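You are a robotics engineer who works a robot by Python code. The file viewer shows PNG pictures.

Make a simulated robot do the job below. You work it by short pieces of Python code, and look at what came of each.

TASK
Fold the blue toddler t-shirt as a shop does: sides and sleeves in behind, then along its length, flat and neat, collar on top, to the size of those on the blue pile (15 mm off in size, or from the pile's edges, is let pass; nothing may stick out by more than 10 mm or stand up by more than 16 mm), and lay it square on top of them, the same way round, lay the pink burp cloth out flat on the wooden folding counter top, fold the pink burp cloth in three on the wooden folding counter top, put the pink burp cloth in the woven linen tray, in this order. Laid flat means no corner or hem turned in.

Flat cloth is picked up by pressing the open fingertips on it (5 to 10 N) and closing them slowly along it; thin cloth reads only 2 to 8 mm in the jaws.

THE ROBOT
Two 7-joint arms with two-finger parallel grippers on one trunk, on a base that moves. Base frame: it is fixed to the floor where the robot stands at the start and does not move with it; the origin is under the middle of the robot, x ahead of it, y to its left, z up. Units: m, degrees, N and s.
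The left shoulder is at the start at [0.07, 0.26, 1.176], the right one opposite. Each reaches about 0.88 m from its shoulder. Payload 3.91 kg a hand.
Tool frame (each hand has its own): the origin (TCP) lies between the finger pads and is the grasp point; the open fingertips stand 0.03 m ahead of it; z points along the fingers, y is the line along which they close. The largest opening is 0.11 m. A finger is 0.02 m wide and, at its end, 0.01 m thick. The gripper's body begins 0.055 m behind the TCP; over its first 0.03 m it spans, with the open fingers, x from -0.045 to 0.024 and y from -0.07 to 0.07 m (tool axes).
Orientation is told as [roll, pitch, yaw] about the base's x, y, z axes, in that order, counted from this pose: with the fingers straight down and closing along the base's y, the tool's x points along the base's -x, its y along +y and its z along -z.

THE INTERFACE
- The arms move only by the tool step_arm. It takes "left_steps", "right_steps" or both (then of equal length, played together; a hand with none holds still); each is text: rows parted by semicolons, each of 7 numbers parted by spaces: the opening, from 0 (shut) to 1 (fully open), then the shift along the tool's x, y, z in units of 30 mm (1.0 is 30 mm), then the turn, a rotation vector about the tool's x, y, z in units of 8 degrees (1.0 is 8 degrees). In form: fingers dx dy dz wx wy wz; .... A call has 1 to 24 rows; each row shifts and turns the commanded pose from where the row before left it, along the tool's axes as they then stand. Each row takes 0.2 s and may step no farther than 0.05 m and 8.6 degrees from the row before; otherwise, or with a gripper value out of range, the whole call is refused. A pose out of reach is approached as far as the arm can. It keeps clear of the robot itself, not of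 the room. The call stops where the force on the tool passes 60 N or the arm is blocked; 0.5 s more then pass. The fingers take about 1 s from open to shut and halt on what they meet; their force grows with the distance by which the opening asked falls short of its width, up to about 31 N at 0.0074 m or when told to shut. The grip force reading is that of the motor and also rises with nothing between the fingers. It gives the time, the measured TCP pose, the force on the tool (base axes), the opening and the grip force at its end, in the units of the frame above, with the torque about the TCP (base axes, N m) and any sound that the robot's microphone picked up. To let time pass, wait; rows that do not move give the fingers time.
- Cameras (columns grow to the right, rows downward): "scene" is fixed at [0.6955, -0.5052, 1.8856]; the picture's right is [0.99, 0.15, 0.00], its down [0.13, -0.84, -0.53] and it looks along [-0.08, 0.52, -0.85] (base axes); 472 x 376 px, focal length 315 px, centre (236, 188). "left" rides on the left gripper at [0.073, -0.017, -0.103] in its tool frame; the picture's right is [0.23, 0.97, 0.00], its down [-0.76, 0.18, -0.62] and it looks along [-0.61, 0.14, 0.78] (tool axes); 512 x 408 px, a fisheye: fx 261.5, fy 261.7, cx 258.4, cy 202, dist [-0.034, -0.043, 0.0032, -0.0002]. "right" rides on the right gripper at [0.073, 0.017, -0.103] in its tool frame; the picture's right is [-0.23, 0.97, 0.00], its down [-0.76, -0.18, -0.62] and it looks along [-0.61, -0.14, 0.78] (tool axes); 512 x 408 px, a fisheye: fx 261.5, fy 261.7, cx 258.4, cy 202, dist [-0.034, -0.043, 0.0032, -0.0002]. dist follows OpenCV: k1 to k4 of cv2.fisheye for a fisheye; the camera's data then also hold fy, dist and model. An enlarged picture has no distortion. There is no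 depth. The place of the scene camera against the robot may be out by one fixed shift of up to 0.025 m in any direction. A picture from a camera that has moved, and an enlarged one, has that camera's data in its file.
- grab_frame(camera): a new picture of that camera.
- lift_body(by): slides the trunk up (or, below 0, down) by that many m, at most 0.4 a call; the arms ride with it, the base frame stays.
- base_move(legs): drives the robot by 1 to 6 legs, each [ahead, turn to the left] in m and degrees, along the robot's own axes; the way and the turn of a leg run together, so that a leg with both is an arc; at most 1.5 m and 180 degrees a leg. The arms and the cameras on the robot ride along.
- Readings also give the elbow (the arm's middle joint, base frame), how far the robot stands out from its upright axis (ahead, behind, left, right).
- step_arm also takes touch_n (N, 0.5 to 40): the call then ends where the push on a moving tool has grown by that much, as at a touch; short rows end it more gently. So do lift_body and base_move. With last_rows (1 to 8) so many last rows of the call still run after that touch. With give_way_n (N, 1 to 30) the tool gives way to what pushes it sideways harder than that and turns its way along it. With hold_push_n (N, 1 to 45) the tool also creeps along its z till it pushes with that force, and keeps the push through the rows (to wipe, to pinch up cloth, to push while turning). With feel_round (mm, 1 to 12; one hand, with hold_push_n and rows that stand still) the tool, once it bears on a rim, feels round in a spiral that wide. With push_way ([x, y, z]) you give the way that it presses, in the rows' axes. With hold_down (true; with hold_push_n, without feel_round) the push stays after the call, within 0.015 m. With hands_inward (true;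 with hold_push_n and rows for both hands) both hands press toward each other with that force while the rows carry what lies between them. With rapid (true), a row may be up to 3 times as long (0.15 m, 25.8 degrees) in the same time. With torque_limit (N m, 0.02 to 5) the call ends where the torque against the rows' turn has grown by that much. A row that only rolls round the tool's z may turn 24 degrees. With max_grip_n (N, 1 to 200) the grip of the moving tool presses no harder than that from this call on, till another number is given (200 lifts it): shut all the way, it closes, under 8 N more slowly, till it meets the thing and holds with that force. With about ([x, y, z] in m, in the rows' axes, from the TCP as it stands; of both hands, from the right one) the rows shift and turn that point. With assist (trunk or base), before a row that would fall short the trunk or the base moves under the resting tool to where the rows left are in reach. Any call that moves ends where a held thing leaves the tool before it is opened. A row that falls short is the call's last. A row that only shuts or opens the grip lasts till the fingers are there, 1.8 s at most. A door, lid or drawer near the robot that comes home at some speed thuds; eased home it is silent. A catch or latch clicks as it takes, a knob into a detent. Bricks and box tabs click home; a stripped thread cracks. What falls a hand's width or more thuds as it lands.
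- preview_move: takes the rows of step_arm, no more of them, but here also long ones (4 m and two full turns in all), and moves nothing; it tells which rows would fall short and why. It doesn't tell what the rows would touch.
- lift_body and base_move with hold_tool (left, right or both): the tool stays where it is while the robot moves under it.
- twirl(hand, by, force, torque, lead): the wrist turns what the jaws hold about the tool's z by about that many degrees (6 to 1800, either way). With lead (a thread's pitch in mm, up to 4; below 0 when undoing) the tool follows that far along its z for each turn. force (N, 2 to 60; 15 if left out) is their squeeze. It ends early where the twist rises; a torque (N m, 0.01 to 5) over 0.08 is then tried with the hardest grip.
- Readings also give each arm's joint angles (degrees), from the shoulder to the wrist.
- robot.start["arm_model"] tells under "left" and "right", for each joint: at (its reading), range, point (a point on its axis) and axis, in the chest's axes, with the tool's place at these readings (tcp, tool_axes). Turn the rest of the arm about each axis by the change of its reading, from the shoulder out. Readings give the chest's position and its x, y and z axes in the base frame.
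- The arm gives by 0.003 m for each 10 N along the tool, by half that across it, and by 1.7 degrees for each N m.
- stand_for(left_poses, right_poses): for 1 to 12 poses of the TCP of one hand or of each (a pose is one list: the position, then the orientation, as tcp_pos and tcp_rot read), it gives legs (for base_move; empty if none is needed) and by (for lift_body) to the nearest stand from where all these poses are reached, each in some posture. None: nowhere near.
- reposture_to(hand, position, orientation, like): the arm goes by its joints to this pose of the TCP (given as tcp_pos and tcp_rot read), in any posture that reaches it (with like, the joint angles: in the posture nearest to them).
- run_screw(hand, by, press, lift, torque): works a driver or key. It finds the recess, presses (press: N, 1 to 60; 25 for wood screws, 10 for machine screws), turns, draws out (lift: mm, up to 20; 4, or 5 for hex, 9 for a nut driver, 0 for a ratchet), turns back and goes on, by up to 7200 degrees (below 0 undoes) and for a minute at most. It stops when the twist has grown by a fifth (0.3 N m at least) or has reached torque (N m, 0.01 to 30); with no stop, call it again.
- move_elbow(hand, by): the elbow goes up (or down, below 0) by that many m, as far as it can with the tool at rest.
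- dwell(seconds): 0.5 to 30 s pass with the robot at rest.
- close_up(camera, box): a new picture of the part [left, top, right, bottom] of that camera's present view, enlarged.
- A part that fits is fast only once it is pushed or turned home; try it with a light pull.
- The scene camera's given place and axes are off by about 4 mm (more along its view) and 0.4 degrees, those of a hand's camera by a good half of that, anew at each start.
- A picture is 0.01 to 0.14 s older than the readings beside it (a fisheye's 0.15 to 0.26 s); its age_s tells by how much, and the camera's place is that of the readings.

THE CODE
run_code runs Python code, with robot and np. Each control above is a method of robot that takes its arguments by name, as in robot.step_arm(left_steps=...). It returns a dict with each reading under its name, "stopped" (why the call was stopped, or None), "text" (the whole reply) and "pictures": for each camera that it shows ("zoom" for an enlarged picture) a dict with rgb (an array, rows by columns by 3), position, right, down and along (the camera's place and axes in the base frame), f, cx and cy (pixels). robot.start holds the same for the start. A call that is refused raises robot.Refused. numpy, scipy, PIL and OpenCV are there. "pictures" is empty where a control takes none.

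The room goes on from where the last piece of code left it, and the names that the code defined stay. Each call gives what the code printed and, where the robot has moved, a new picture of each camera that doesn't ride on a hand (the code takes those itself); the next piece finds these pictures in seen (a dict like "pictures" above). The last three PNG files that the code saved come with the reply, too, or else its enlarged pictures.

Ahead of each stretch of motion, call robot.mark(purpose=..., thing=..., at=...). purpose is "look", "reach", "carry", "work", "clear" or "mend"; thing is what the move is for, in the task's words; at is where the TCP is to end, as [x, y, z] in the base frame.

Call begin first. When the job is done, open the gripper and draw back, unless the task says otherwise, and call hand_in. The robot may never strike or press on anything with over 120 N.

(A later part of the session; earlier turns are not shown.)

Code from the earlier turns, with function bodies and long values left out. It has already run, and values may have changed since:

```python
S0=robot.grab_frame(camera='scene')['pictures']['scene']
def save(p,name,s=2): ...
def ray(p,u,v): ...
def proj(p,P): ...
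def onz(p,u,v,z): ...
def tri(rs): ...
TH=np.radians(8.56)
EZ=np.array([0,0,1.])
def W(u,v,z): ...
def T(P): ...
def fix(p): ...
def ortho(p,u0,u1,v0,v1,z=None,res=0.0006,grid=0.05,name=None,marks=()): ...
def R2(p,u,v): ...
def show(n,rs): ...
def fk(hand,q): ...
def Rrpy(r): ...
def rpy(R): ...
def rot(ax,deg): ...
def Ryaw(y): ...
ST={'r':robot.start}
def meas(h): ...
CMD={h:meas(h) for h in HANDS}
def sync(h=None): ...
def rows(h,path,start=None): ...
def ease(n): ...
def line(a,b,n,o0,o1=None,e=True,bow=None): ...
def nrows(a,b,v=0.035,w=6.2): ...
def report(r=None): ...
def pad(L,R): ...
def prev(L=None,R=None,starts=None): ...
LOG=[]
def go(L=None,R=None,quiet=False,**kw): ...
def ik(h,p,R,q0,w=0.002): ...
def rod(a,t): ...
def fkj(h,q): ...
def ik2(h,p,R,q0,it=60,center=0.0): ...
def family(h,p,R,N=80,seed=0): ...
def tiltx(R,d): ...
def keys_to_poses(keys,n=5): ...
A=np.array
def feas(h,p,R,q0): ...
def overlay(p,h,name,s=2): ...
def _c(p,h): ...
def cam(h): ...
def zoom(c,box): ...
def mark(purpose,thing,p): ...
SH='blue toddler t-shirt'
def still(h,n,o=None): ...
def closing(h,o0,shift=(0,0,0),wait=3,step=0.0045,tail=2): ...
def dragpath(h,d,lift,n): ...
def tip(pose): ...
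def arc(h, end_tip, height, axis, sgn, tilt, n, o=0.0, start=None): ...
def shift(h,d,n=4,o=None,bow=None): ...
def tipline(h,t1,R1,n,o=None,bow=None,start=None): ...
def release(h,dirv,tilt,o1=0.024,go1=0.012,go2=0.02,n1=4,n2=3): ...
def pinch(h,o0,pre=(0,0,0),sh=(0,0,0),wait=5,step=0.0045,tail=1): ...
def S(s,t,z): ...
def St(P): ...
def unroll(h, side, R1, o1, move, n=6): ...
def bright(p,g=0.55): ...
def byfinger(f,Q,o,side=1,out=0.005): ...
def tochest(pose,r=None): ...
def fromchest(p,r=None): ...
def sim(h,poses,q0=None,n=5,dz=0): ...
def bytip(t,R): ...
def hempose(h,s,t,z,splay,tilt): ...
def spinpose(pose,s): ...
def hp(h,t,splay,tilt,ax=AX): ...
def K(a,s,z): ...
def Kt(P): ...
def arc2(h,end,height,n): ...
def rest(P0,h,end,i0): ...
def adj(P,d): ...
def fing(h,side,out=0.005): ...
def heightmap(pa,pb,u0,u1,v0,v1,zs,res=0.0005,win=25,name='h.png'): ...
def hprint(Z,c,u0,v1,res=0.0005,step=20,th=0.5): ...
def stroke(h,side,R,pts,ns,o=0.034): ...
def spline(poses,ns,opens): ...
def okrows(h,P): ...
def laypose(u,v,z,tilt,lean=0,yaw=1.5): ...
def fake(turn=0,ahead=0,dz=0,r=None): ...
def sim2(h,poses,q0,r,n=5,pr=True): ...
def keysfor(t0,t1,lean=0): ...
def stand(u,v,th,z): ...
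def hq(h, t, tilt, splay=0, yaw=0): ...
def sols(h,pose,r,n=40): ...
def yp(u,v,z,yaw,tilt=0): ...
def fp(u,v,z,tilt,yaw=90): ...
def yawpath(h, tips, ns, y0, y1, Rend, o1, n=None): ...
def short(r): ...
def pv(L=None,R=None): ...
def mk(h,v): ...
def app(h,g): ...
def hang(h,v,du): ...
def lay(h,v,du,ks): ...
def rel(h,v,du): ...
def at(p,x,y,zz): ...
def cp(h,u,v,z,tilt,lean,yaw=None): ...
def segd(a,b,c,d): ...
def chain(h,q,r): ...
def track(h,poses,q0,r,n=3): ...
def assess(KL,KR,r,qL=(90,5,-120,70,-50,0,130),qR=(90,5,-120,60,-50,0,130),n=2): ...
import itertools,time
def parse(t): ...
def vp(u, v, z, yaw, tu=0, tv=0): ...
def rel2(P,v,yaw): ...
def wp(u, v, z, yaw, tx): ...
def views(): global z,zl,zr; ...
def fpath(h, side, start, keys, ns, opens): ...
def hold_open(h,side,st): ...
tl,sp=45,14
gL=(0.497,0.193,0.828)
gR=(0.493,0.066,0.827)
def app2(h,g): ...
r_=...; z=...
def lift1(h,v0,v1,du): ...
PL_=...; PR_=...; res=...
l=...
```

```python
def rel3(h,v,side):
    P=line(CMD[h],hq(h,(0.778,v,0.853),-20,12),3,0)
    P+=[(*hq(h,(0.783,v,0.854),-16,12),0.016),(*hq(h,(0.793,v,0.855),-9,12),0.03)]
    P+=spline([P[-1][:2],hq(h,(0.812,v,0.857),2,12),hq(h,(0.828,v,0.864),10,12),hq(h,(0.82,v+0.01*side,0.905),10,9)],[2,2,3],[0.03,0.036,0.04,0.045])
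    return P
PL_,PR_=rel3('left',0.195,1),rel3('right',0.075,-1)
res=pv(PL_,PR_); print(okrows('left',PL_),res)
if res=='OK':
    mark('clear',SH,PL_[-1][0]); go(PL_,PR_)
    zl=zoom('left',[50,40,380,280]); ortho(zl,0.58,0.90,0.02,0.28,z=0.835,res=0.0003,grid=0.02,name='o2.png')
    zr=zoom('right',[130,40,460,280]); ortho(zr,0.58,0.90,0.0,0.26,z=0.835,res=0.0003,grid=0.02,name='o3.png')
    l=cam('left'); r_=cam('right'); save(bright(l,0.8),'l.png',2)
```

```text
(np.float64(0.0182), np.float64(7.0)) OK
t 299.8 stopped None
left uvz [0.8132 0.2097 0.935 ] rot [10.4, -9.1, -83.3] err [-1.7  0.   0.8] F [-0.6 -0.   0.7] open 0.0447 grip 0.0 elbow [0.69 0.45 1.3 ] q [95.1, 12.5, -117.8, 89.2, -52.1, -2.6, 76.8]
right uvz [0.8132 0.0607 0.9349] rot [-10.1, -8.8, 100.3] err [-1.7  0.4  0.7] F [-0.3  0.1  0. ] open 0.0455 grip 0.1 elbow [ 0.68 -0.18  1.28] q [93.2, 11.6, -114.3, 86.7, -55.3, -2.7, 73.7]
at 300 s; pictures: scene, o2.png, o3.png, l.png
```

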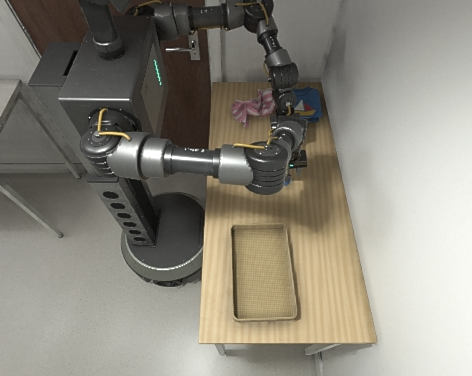

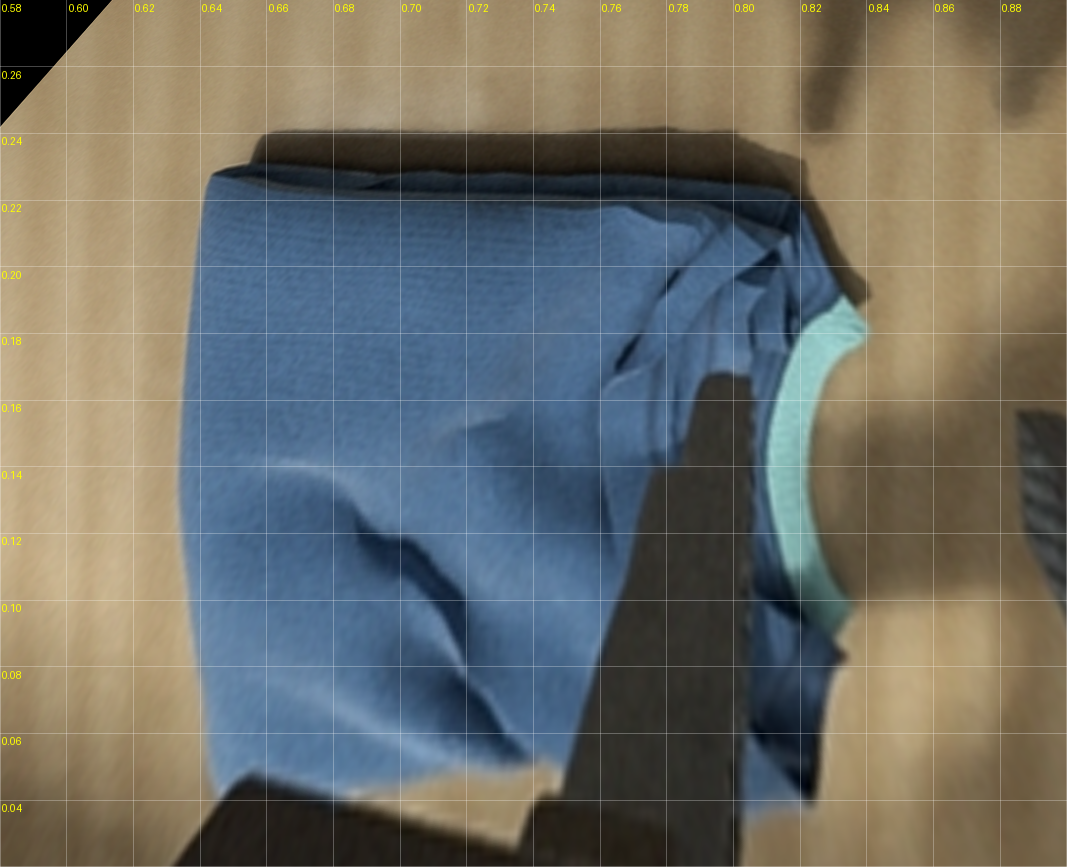

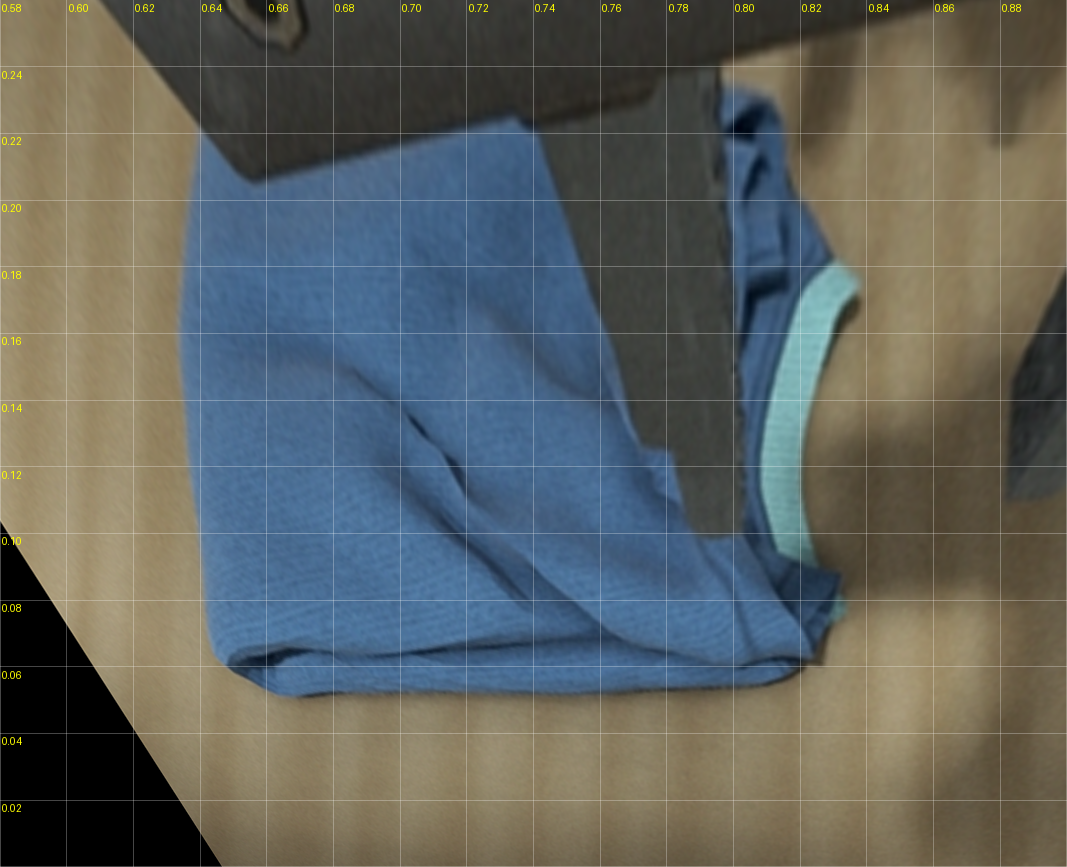

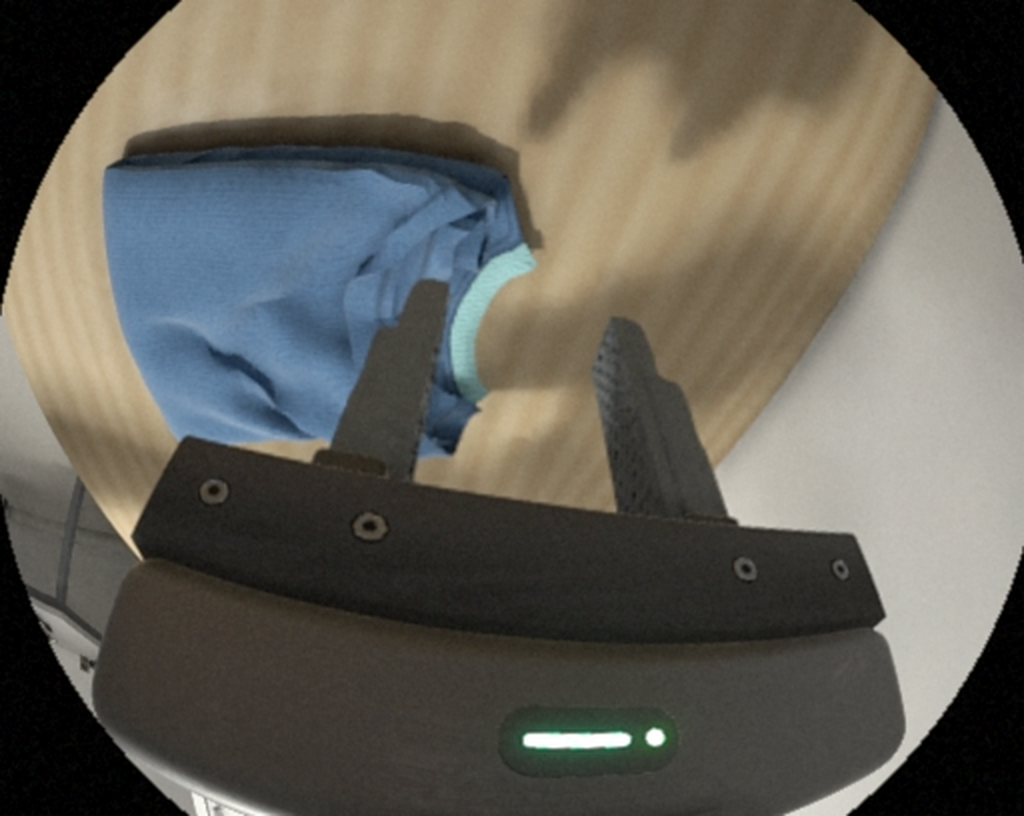

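```python
zl=zoom('left',[150,60,290,200]); save(bright(zl,0.7),'zl.png',2)
zr=zoom('right',[210,60,370,220]); save(bright(zr,0.7),'zr.png',2)
save(bright(r_,0.8),'r.png',2)
```

```text
at 300 s; pictures: zl.png, zr.png, r.png
```

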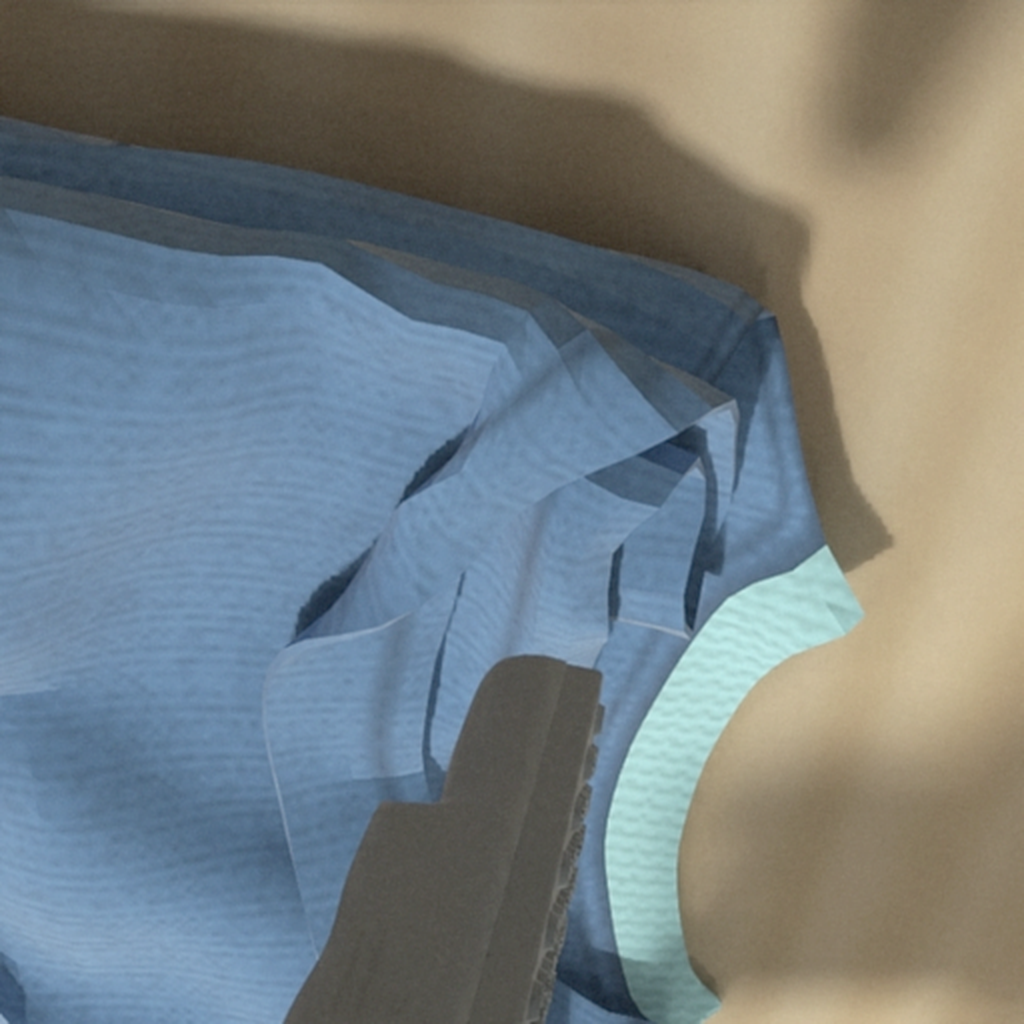

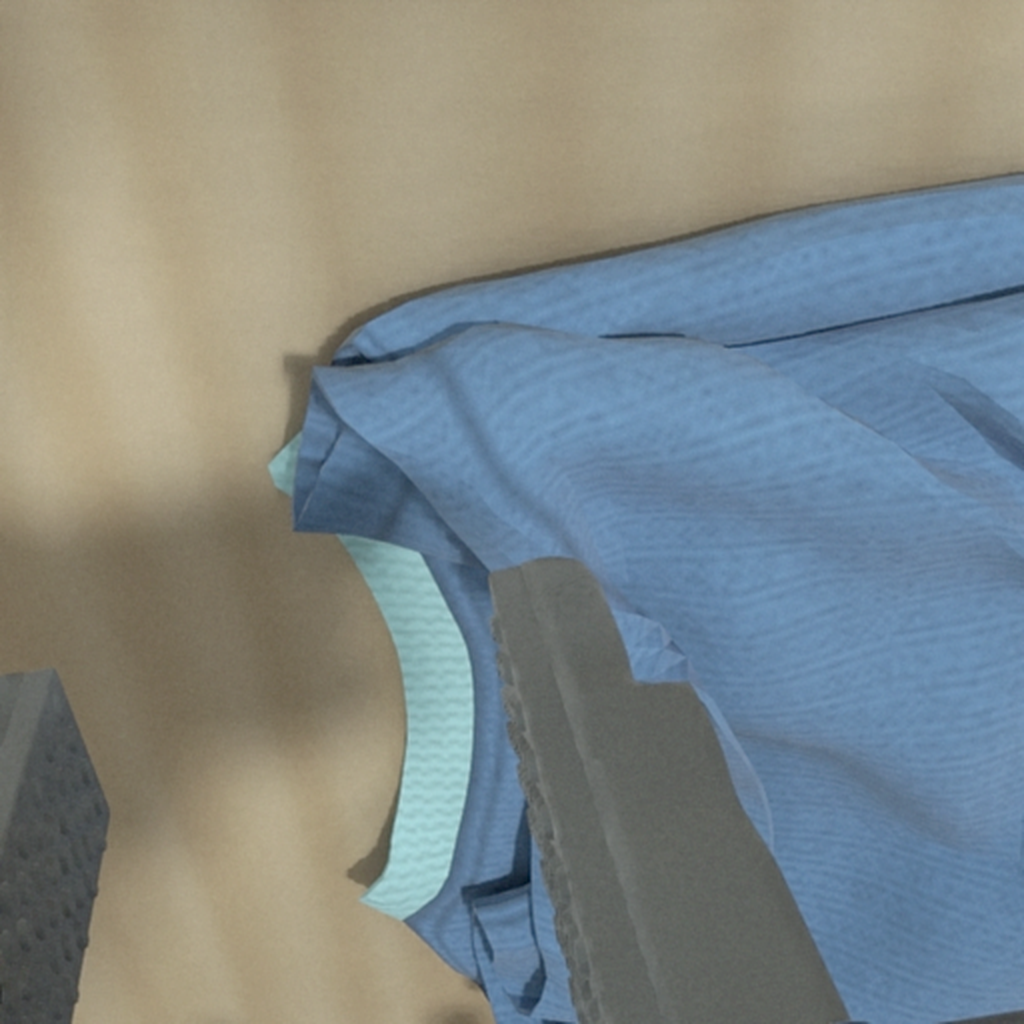

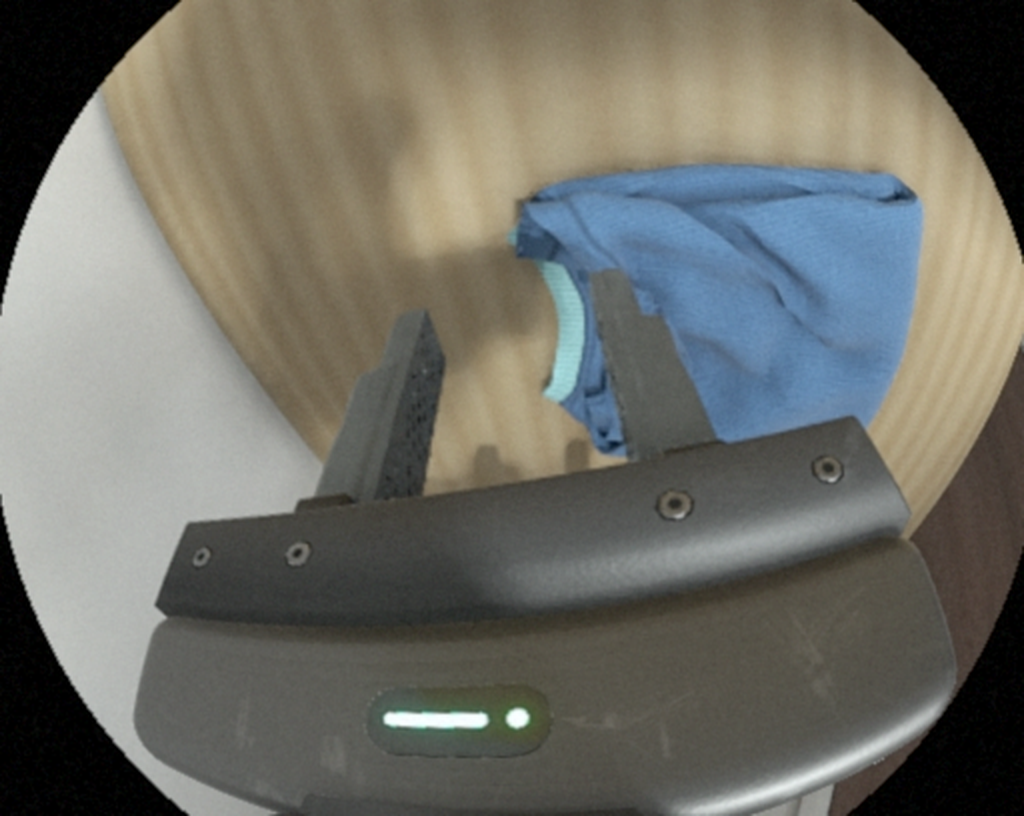

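```python
t0=time.time(); res=[]
for vb,th,(lL,lR),tl in itertools.product((0.22,0.25,0.28),(20,25,30),((25,15),(30,20),(35,22),(38,28),(42,30)),(25,32,40)):
    r0=stand(0.255,vb,th,1.24)
    keys=((0.40,1.03,12),(0.47,0.945,tl*0.75),(0.541,0.882,tl),(0.595,0.888,tl+5))
    KL=[cp('left',0.868,v,z,t,lL) for v,z,t in keys]; KR=[cp('right',0.997,v,z,t,lR) for v,z,t in keys]
    s_,a,b=assess(KL,KR,r0); res.append(((vb,th,lL,lR,tl),s_))
ok=[(k,s_) for k,s_ in res if s_['eL']<0.003 and s_['eR']<0.003 and min(s_['mL'],s_['mR'])>=6 and s_['d']>0.012 and s_['wall']>-0.005]
for k,s_ in ok: print(k,{a:float(b) for a,b in s_.items()})
print(len(res),time.time()-t0)
```

```text
(0.22, 25, 35, 22, 40) {'eL': 0.0001, 'eR': 0.0002, 'mL': 9.0, 'mR': 11.0, 'd': 0.019, 'wall': 0.009}
(0.22, 25, 38, 28, 40) {'eL': 0.0001, 'eR': 0.0001, 'mL': 11.0, 'mR': 16.0, 'd': 0.035, 'wall': 0.013}
(0.22, 30, 35, 22, 32) {'eL': 0.0001, 'eR': 0.0001, 'mL': 6.0, 'mR': 20.0, 'd': 0.047, 'wall': 0.008}
(0.22, 30, 35, 22, 40) {'eL': 0.0002, 'eR': 0.0, 'mL': 6.0, 'mR': 26.0, 'd': 0.047, 'wall': 0.009}
(0.22, 30, 38, 28, 40) {'eL': 0.0001, 'eR': 0.0, 'mL': 7.0, 'mR': 25.0, 'd': 0.035, 'wall': 0.007}
(0.25, 20, 42, 30, 40) {'eL': 0.0001, 'eR': 0.0001, 'mL': 11.0, 'mR': 12.0, 'd': 0.024, 'wall': -0.0}
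(0.25, 25, 35, 22, 32) {'eL': 0.0001, 'eR': 0.0001, 'mL': 7.0, 'mR': 15.0, 'd': 0.029, 'wall': -0.001}
(0.25, 25, 35, 22, 40) {'eL': 0.0002, 'eR': 0.0, 'mL': 6.0, 'mR': 23.0, 'd': 0.044, 'wall': 0.009}
(0.25, 25, 38, 28, 40) {'eL': 0.0001, 'eR': 0.0, 'mL': 7.0, 'mR': 25.0, 'd': 0.035, 'wall': 0.003}
(0.28, 20, 38, 28, 40) {'eL': 0.0002, 'eR': 0.0, 'mL': 6.0, 'mR': 21.0, 'd': 0.022, 'wall': 0.025}
(0.28, 20, 42, 30, 40) {'eL': 0.0001, 'eR': 0.0, 'mL': 8.0, 'mR': 22.0, 'd': 0.032, 'wall': 0.006}
135 8.39252495765686
at 300 s; pictures: none, as the robot has not moved
```

```python
def detail(KL,KR,r0,qL=(90,5,-120,70,-50,0,130),qR=(90,5,-120,60,-50,0,130)):
    s_,a,b=assess(KL,KR,r0,qL,qR,n=2); print({k:float(v) for k,v in s_.items()})
    nm=['upper','fore','wrist','neck','body','cam','fing']
    for h,tr in(('left',a),('right',b)):
        for q,e,m in tr[::2]:
            c=chain(h,q,r0); um=[max(x[0][0],x[1][0])+x[2] for x in c]; vm=[max(x[0][1],x[1][1])+x[2] for x in c]; zm=[min(x[0][2],x[1][2])-x[2] for x in c[:6]]
            print(h,np.round(q).astype(int),round(e,4),'elbow',np.round(c[0][1],2),'umax',nm[np.argmax(um)],round(max(um),3),'vmax',nm[np.argmax(vm)],round(max(vm),3),'zmin',nm[np.argmin(zm)],round(min(zm),3))
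lL,lR,tl=37,27,38
keys=((0.40,1.03,12),(0.47,0.945,tl*0.75),(0.541,0.882,tl),(0.595,0.888,tl+5))
KL=[cp('left',0.868,v,z,t,lL) for v,z,t in keys]; KR=[cp('right',0.997,v,z,t,lR) for v,z,t in keys]
detail(KL,KR,stand(0.255,0.225,27,1.24))
print('pick-up')
for ub,vb,th in((0.04,0.19,-29),(0.02,0.20,-22),(0.0,0.22,-25)):
    vc=-0.005
    keys=((0.48,0.88,42),(0.495,0.83,45),(0.49,0.93,30),(0.48,1.06,10))
    KL=[hq('left',(u,vc+0.064,z),t,lL) for u,z,t in keys]; KR=[hq('right',(u,vc-0.064,z),t,-lR) for u,z,t in keys]
    detail(KL,KR,stand(ub,vb,th,1.27),(90,10,-115,110,-60,-40,90),(90,10,-115,110,-60,-40,90))
```

```text
{'eL': 0.0001, 'eR': 0.0, 'mL': 9.0, 'mR': 21.0, 'd': 0.037, 'wall': 0.009}
left [ 103  -14 -103   75  -69  -21  147] 0.0001 elbow [0.56 0.54 1.31] umax fing 0.877 vmax upper 0.607 zmin cam 1.066
left [  92  -14 -109   69  -72  -37  138] 0.0001 elbow [0.57 0.54 1.24] umax fing 0.877 vmax upper 0.609 zmin body 0.961
left [  81   -8 -109   64  -66  -51  122] 0.0 elbow [0.56 0.58 1.17] umax fing 0.877 vmax upper 0.642 zmin body 0.883
left [  79   -2 -104   66  -63  -58  110] 0.0 elbow [0.54 0.62 1.16] umax fing 0.877 vmax upper 0.681 zmin body 0.881
right [ 109   13 -121   71  -58   -1    0] 0.0 elbow [0.78 0.13 1.35] umax cam 1.028 vmax body 0.467 zmin body 1.066
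right [  93   15 -113   67  -41  -12   -3] 0.0 elbow [0.8  0.13 1.25] umax cam 1.028 vmax body 0.51 zmin body 0.959
right [  81    7 -107   50  -27  -12  -11] 0.0 elbow [0.77 0.18 1.17] umax cam 1.028 vmax body 0.564 zmin body 0.882
right [  77   -2 -103   33  -24   -6  -17] 0.0 elbow [0.74 0.23 1.15] umax cam 1.028 vmax body 0.61 zmin body 0.88
pick-up
{'eL': 0.0001, 'eR': 0.002, 'mL': 2.0, 'mR': 0.0, 'd': -0.043, 'wall': 0.229}
left [  75   19 -122  130  -58  -88  112] 0.0001 elbow [0.58 0.3  1.16] umax upper 0.642 vmax upper 0.45 zmin body 0.874
left [  76    4 -140  119  -73  -90  145] 0.0 elbow [0.54 0.21 1.16] umax upper 0.609 vmax upper 0.45 zmin body 0.819
left [  80   29 -109  136  -58  -68  109] 0.0001 elbow [0.6  0.36 1.2 ] umax upper 0.662 vmax upper 0.45 zmin body 0.943
left [ 117   33 -121  141  -40  -28  123] 0.0 elbow [0.58 0.4  1.41] umax upper 0.644 vmax upper 0.461 zmin cam 1.097
right [  91  -23 -135  101  -84  -41  119] 0.002 elbow [ 0.35 -0.09  1.25] umax body 0.497 vmax fore 0.133 zmin body 0.874
right [  82  -23 -139   90  -81  -49  114] 0.0 elbow [ 0.34 -0.09  1.2 ] umax body 0.507 vmax fore 0.131 zmin body 0.818
right [ 102  -21 -128  101  -76  -23  103] 0.0 elbow [ 0.35 -0.1   1.32] umax body 0.527 vmax fore 0.124 zmin body 0.942
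right [ 122  -18 -120   96  -74   13   79] 0.0002 elbow [ 0.31 -0.1   1.44] umax body 0.55 vmax fore 0.123 zmin body 1.099
{'eL': 0.0001, 'eR': 0.0001, 'mL': 14.0, 'mR': 0.0, 'd': 0.028, 'wall': 0.147}
left [  62   26 -121  122   41  -71    3] 0.0001 elbow [0.51 0.43 1.09] umax upper 0.578 vmax upper 0.499 zmin body 0.874
left [  51   27 -115  112   45  -61   -8] 0.0 elbow [0.48 0.45 1.04] umax upper 0.543 vmax upper 0.517 zmin body 0.819
left [ 64  29 -85 126 -58 -60  82] 0.0 elbow [0.53 0.44 1.12] umax upper 0.592 vmax upper 0.507 zmin body 0.943
left [ 95  30 -90 130 -61 -21 114] 0.0 elbow [0.56 0.44 1.3 ] umax upper 0.622 vmax upper 0.506 zmin cam 1.097
right [  94  -21 -142  105  -79  -38  126] 0.0 elbow [ 0.36 -0.05  1.27] umax body 0.497 vmax fore 0.139 zmin body 0.873
right [  86  -22 -147   94  -76  -43  123] 0.0 elbow [ 0.36 -0.05  1.22] umax body 0.507 vmax fore 0.137 zmin body 0.818
right [ 103  -15 -132  105  -74  -23  106] 0.0001 elbow [ 0.36 -0.09  1.33] umax body 0.527 vmax fore 0.126 zmin body 0.942
right [ 124  -12 -126  100  -70   14   83] 0.0 elbow [ 0.31 -0.09  1.46] umax body 0.551 vmax fore 0.122 zmin body 1.099
{'eL': 0.0001, 'eR': 0.0002, 'mL': 17.0, 'mR': 7.0, 'd': 0.035, 'wall': 0.153}
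left [  68   27 -123  120   26  -71   22] 0.0001 elbow [0.52 0.43 1.12] umax upper 0.585 vmax upper 0.492 zmin body 0.874
left [  57   27 -119  110   40  -63    4] 0.0 elbow [0.49 0.44 1.07] umax upper 0.556 vmax upper 0.504 zmin body 0.819
left [ 65  31 -85 124 -55 -58  80] 0.0 elbow [0.52 0.45 1.13] umax upper 0.587 vmax upper 0.512 zmin body 0.943
left [ 94  32 -88 126 -62 -20 112] 0.0 elbow [0.55 0.45 1.29] umax upper 0.614 vmax upper 0.51 zmin cam 1.097
right [  92  -16 -136   98  -77  -42  112] 0.0 elbow [ 0.33 -0.08  1.26] umax body 0.497 vmax fore 0.129 zmin body 0.873
right [  81  -12 -133   87  -76  -53  102] 0.0002 elbow [ 0.32 -0.1   1.19] umax body 0.507 vmax fore 0.118 zmin body 0.818
right [ 102  -13 -130   97  -73  -24   96] 0.0001 elbow [ 0.32 -0.1   1.32] umax body 0.527 vmax fore 0.121 zmin body 0.942
right [ 121  -14 -127   91  -71   14   74] 0.0001 elbow [ 0.29 -0.08  1.44] umax body 0.551 vmax fore 0.124 zmin body 1.099
at 300 s; pictures: none, as the robot has not moved
```

```python
g=vp(0.731,0.141,0.842,20)
PR_=spline([CMD['right'],vp(0.765,0.105,0.905,55,4,3),vp(0.733,0.139,0.872,24),g],[5,5,3],[0.045,0.07,0.088,0.088])
PL_=spline([CMD['left'],hq('left',(0.79,0.33,0.95),14,14)],[8],[0.045,0.06])
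print(okrows('right',PR_),pv(PL_,PR_))
e=vp(0.557,0.006,0.842,200)
n=23; w=np.r_[0.35,0.75,np.ones(n-4),0.75,0.35]; cs=np.cumsum(w)/w.sum()
P=[(g[0],g[1],0.088)]
for s_ in cs:
    a=np.clip((s_-0.15)/0.85,0,1); a=a*a*(3-2*a); b=np.clip((s_-0.45)/0.55,0,1); b=b*b*(3-2*b)
    d=T(e[0]-g[0]); P.append((g[0]+W(d[0]*a,d[1]*b,0),Ryaw(20+180*s_),0.088))
both=PR_[3::4]+[PR_[-1]]+P[4::2]
print(pv([PL_[-1]]*len(both),both))
if pv(PL_,PR_)=='OK' and okrows('right',PR_)[1]<8.6:
    mark('reach',SH,g[0]); go(PL_,PR_)
    go(None,still('right',4),hold_push_n=4,quiet=True); sync('right')
    dz=CMD['right'][0][2]-g[0][2]-0.001
    P=[(p+dz*EZ,R,o) for p,R,o in P]
    print(dz,okrows('right',P),pv(None,P))
    if pv(None,P)=='OK' and okrows('right',P)[1]<8.6:
        mark('work',SH,e[0]); go(None,P,hold_push_n=4); sync('right')
        z=zoom('scene',[185,155,275,227]); ortho(z,0.42,0.72,-0.13,0.14,z=0.835,res=0.0003,grid=0.02,name='o.png')
        r_=cam('right'); save(bright(r_,0.8),'r.png',2)
```

```text
(np.float64(0.0161), np.float64(7.36)) OK
OK
t 302.8 stopped None
left uvz [0.7812 0.3374 0.9792] rot [14.5, -13.7, -85.0] err [-1.7  0.1  1. ] F [-0.5  0.1  0.7] open 0.0596 grip 0.0 elbow [0.63 0.6  1.32] q [101.3, 36.6, -118.9, 109.5, -48.3, -7.2, 69.0]
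right uvz [0.7296 0.1413 0.8732] rot [0.0, 0.1, 28.6] err [-1.4  0.3  1.2] F [-0.3  0.2  0.8] open 0.0869 grip 0.1 elbow [ 0.67 -0.07  1.22] q [83.0, -4.2, -109.2, 77.2, -70.3, -2.7, 151.2]
-0.0032999999999999688 (np.float64(0.0217), np.float64(8.49)) OK
t 309.3 stopped None
left uvz [0.781  0.3376 0.9792] rot [14.6, -13.7, -85.0] err [-2.   0.4  1. ] F [-0.3  0.2  0.7] open 0.0596 grip 0.1 elbow [0.63 0.6  1.32] q [101.3, 36.6, -118.9, 109.5, -48.3, -7.2, 69.0]
right uvz [0.5555 0.0062 0.8611] rot [0.1, 0.1, -151.4] err [-1.5  0.2 -7.6] F [-0.2  0.4  4.2] open 0.0868 grip 0.1 elbow [ 0.68 -0.14  1.26] q [90.7, 6.0, -132.3, 127.5, -54.0, -23.6, 2.6]
at 310 s; pictures: scene, o.png, r.png
```

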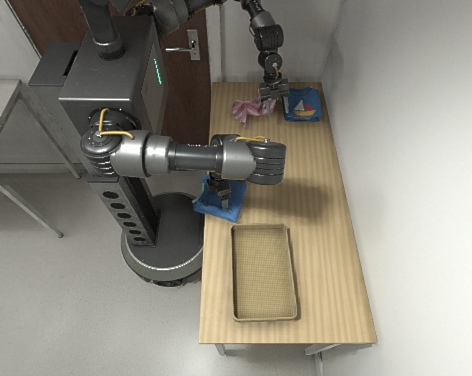

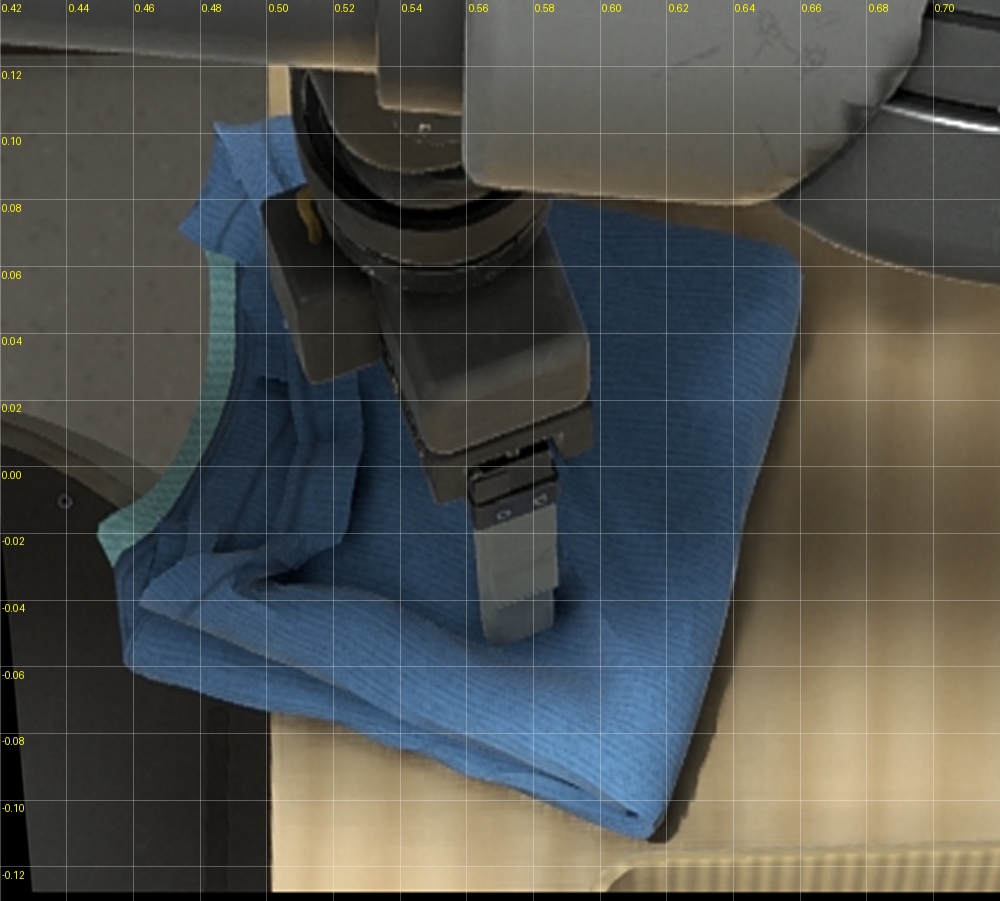

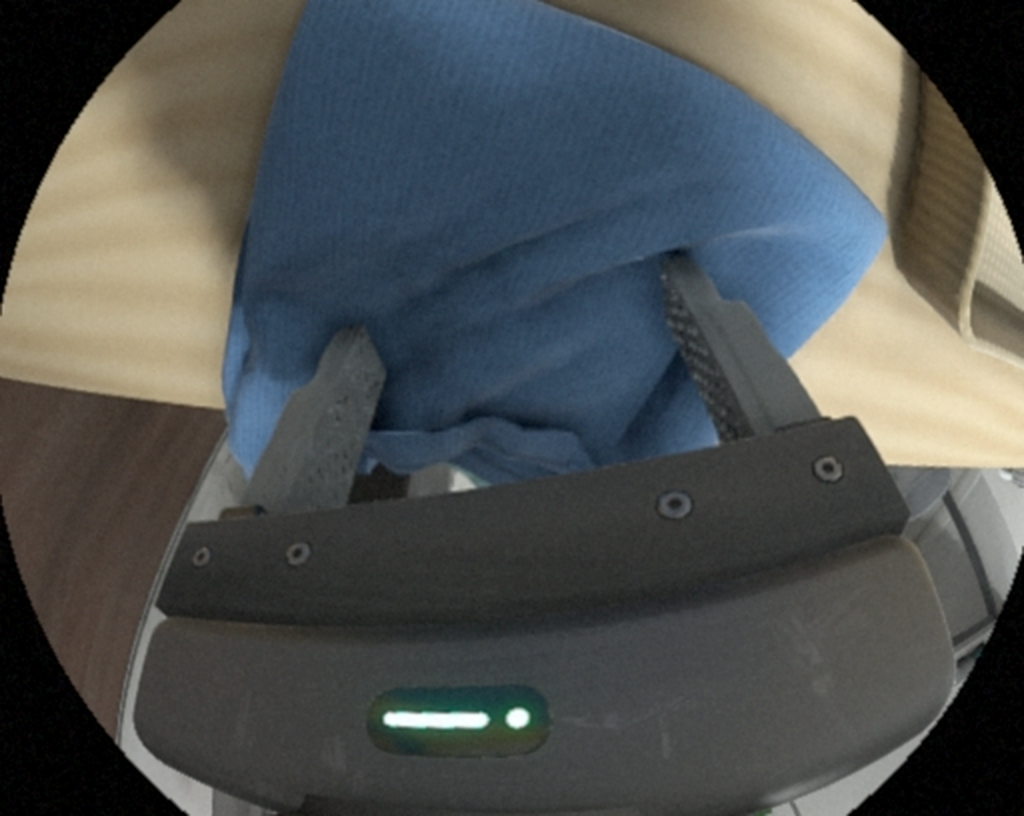

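```python
p,R=CMD['right']; p=p-0.001*EZ
P=line((p,R),(p+W(-0.002,0.008,0),rot(EZ,16.5)@R),5,0.088)
go(None,P,hold_push_n=4,quiet=True); sync('right')
z=zoom('scene',[185,155,275,227]); ortho(z,0.42,0.72,-0.13,0.14,z=0.835,res=0.0003,grid=0.02,name='o.png'); report()
```

```text
t 311.1 stopped None
left uvz [0.781  0.3376 0.9793] rot [14.6, -13.7, -85.0] err [-2.   0.4  1.1] F [-0.5  0.1  0.7] open 0.0596 grip 0.1 elbow [0.63 0.6  1.32] q [101.3, 36.6, -118.9, 109.5, -48.3, -7.2, 69.0]
right uvz [0.5534 0.0135 0.8611] rot [0.2, -0.1, -134.9] err [0. 0. 0.] F [ 0.4 -0.4  3.9] open 0.0868 grip 0.1 elbow [ 0.68 -0.13  1.26] q [90.7, 4.5, -132.0, 127.2, -54.3, -23.2, -12.6]
at 311 s; pictures: scene, o.png
```

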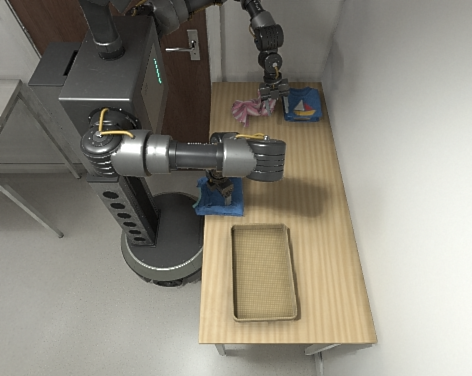

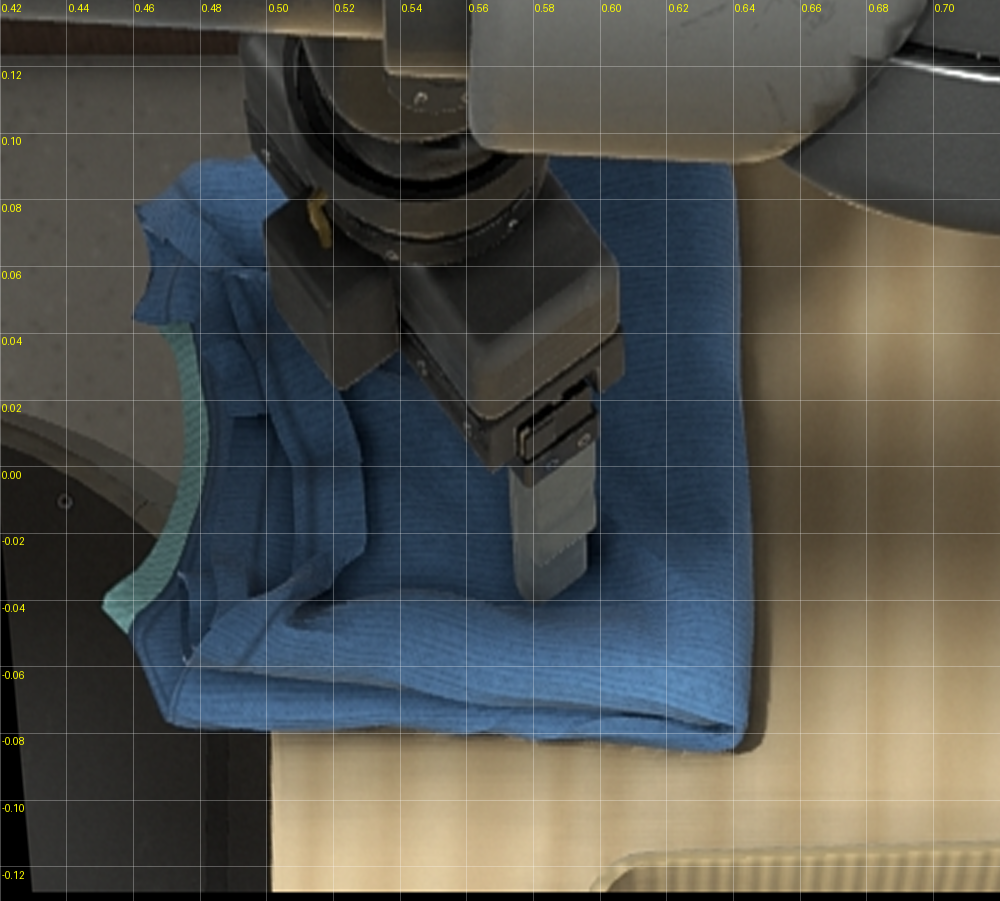

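```python
s=cam('scene'); z=zoom('scene',[0,20,200,200]); save(bright(z,0.6),'z.png',2); save(bright(S0,0.6),'s.png',2)
print(ST['r']['stands out'])
```

```text
[0.59, 0.28, 0.54, 0.35]
at 311 s; pictures: z.png, s.png
```

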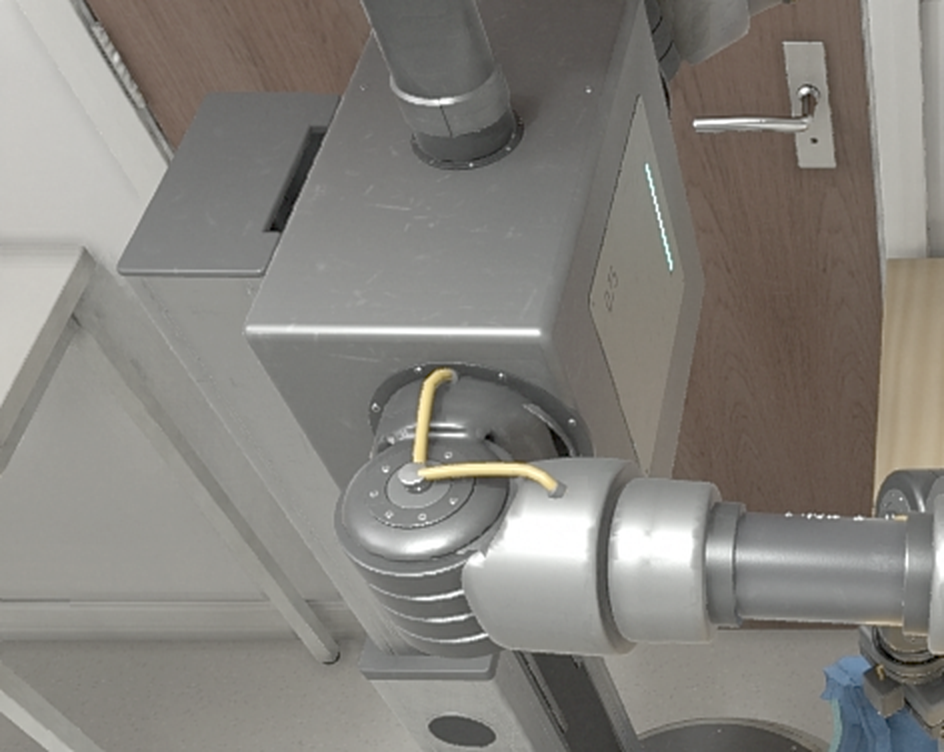

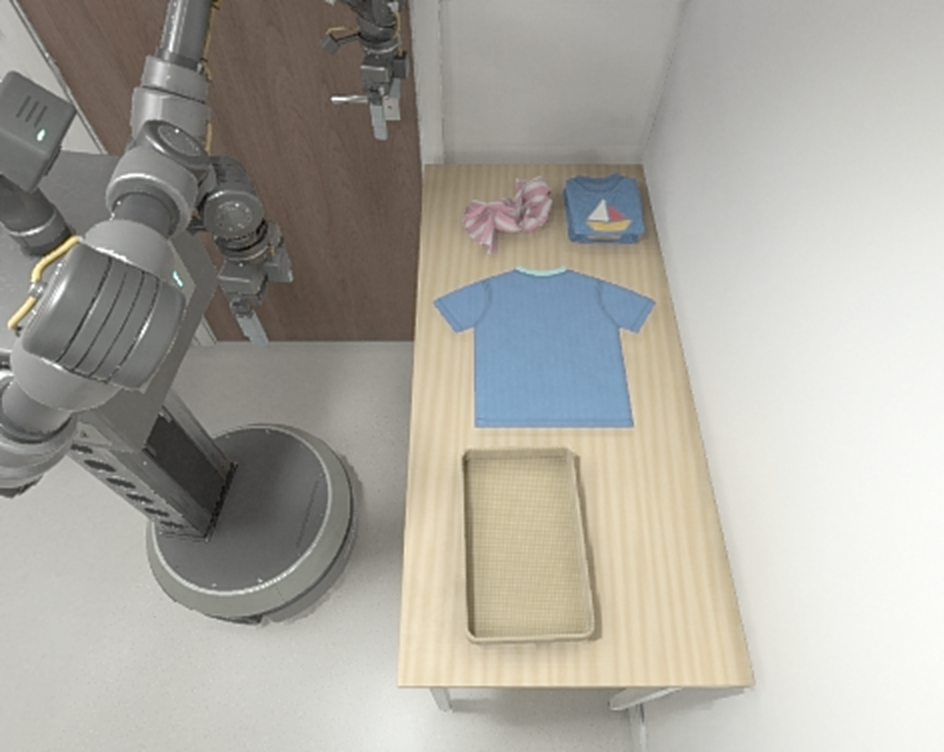

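```python
lL,lR=37,27
def basepose():
    b=ST['r']['robot x, y, heading']; return A([b[0],b[1],0.]),b[2]
def preimage(pose,ub,vb,th):
    c0,h0=basepose(); c1=W(ub,vb,0); Rz=rot(EZ,h0-(th+np.degrees(TH)))
    return (c0+Rz@(pose[0]-c1),Rz@pose[1])
vc=0.007
tL=preimage(hq('left',(0.485,vc+0.075,0.93),30,lL),-0.002,0.221,-25); tR=preimage(hq('right',(0.485,vc-0.064,0.93),30,-lR),-0.002,0.221,-25)
print(np.round(T(tip(tL)),3),np.round(T(tip(tR)),3))
p,R=CMD['right']
P0=[(p+W(-0.0025,0,-0.0005),R,0.088),(p+W(-0.005,0,0.0),R,0.088),(p+W(-0.005,0,0.012),R,0.088)]
S=spline([P0[-1][:2],(p+W(0.01,0.0,0.05),rot(EZ,-14)@R),vp(0.68,0.03,0.935,155,10,6),tR],[3,7,8],[0.088,0.088,0.08,0.07])
PR_=P0+S
PL_=still('left',6)+spline([CMD['left'],tL],[15],[0.06,0.07])
print(okrows('left',PL_),okrows('right',PR_),pv(PL_,PR_))
```

```text
[0.734 0.21  0.93 ] [0.791 0.083 0.93 ]
(np.float64(0.0118), np.float64(2.04)) (np.float64(0.0208), np.float64(7.06)) OK
at 311 s; pictures: scene
```

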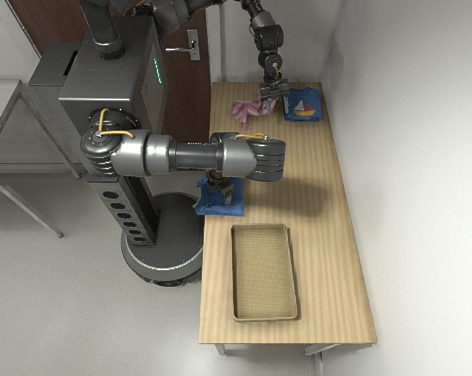

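```python
mark('reach',SH,W(0.48,0.07,0.86)); go(PL_,PR_)
def bm(legs,**kw):
    r=robot.base_move(legs=legs,**kw); ST['r']=r; LOG.append(r['text']); sync(); report()
    b=r['robot x, y, heading']; print('base',np.round(T(A([b[0],b[1],0])),3), round(b[2]-np.degrees(TH),2), r['chest position'],r['stands out'])
if ST['r']['stopped'] is None and T(ST['r']['left_elbow'])[1]<0.6:
    bm([[-0.03,-16],[-0.22,-8]])
    l=cam('left'); r_=cam('right'); save(bright(l,0.7),'l.png',2); save(bright(r_,0.7),'r.png',2)
    z=zoom('scene',[185,155,275,227]); ortho(z,0.42,0.72,-0.13,0.14,z=0.835,res=0.0003,grid=0.02,name='o.png')
```

```text
t 316.3 stopped None
left uvz [0.7143 0.2214 0.9513] rot [36.0, -31.2, -78.0] err [-1.5 -0.2  0.6] F [-0.4  0.2  2. ] open 0.0686 grip 0.1 elbow [0.65 0.55 1.23] q [84.8, 29.1, -117.0, 127.9, -31.5, -59.3, 84.6]
right uvz [0.7744 0.0889 0.9526] rot [-33.0, 23.0, 108.2] err [ 1.1 -1.3 -0.5] F [-0.3 -0.3  0.3] open 0.0689 grip 0.0 elbow [ 0.66 -0.01  1.32] q [99.9, -13.9, -128.3, 98.0, -75.7, -25.0, 97.8]
t 319.3 stopped None
left uvz [0.4719 0.1016 0.952 ] rot [36.1, -31.2, -102.0] err [0. 0. 0.] F [-0.4  0.2  1.9] open 0.0686 grip 0.0 elbow [0.55 0.43 1.23] q [84.7, 29.1, -116.9, 127.9, -31.5, -59.3, 84.5]
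right uvz [ 0.4733 -0.0434  0.9534] rot [-33.1, 23.0, 84.2] err [0. 0. 0.] F [-0.3  0.3  0.7] open 0.0689 grip 0.0 elbow [ 0.33 -0.09  1.32] q [99.8, -13.9, -128.3, 97.8, -75.8, -25.0, 97.7]
base [0.003 0.219 0.   ] -24.76 [-0.0327, 0.2183, 1.2759] [0.59, 0.28, 0.5, 0.33]
at 319 s; pictures: scene, l.png, r.png, o.png
```

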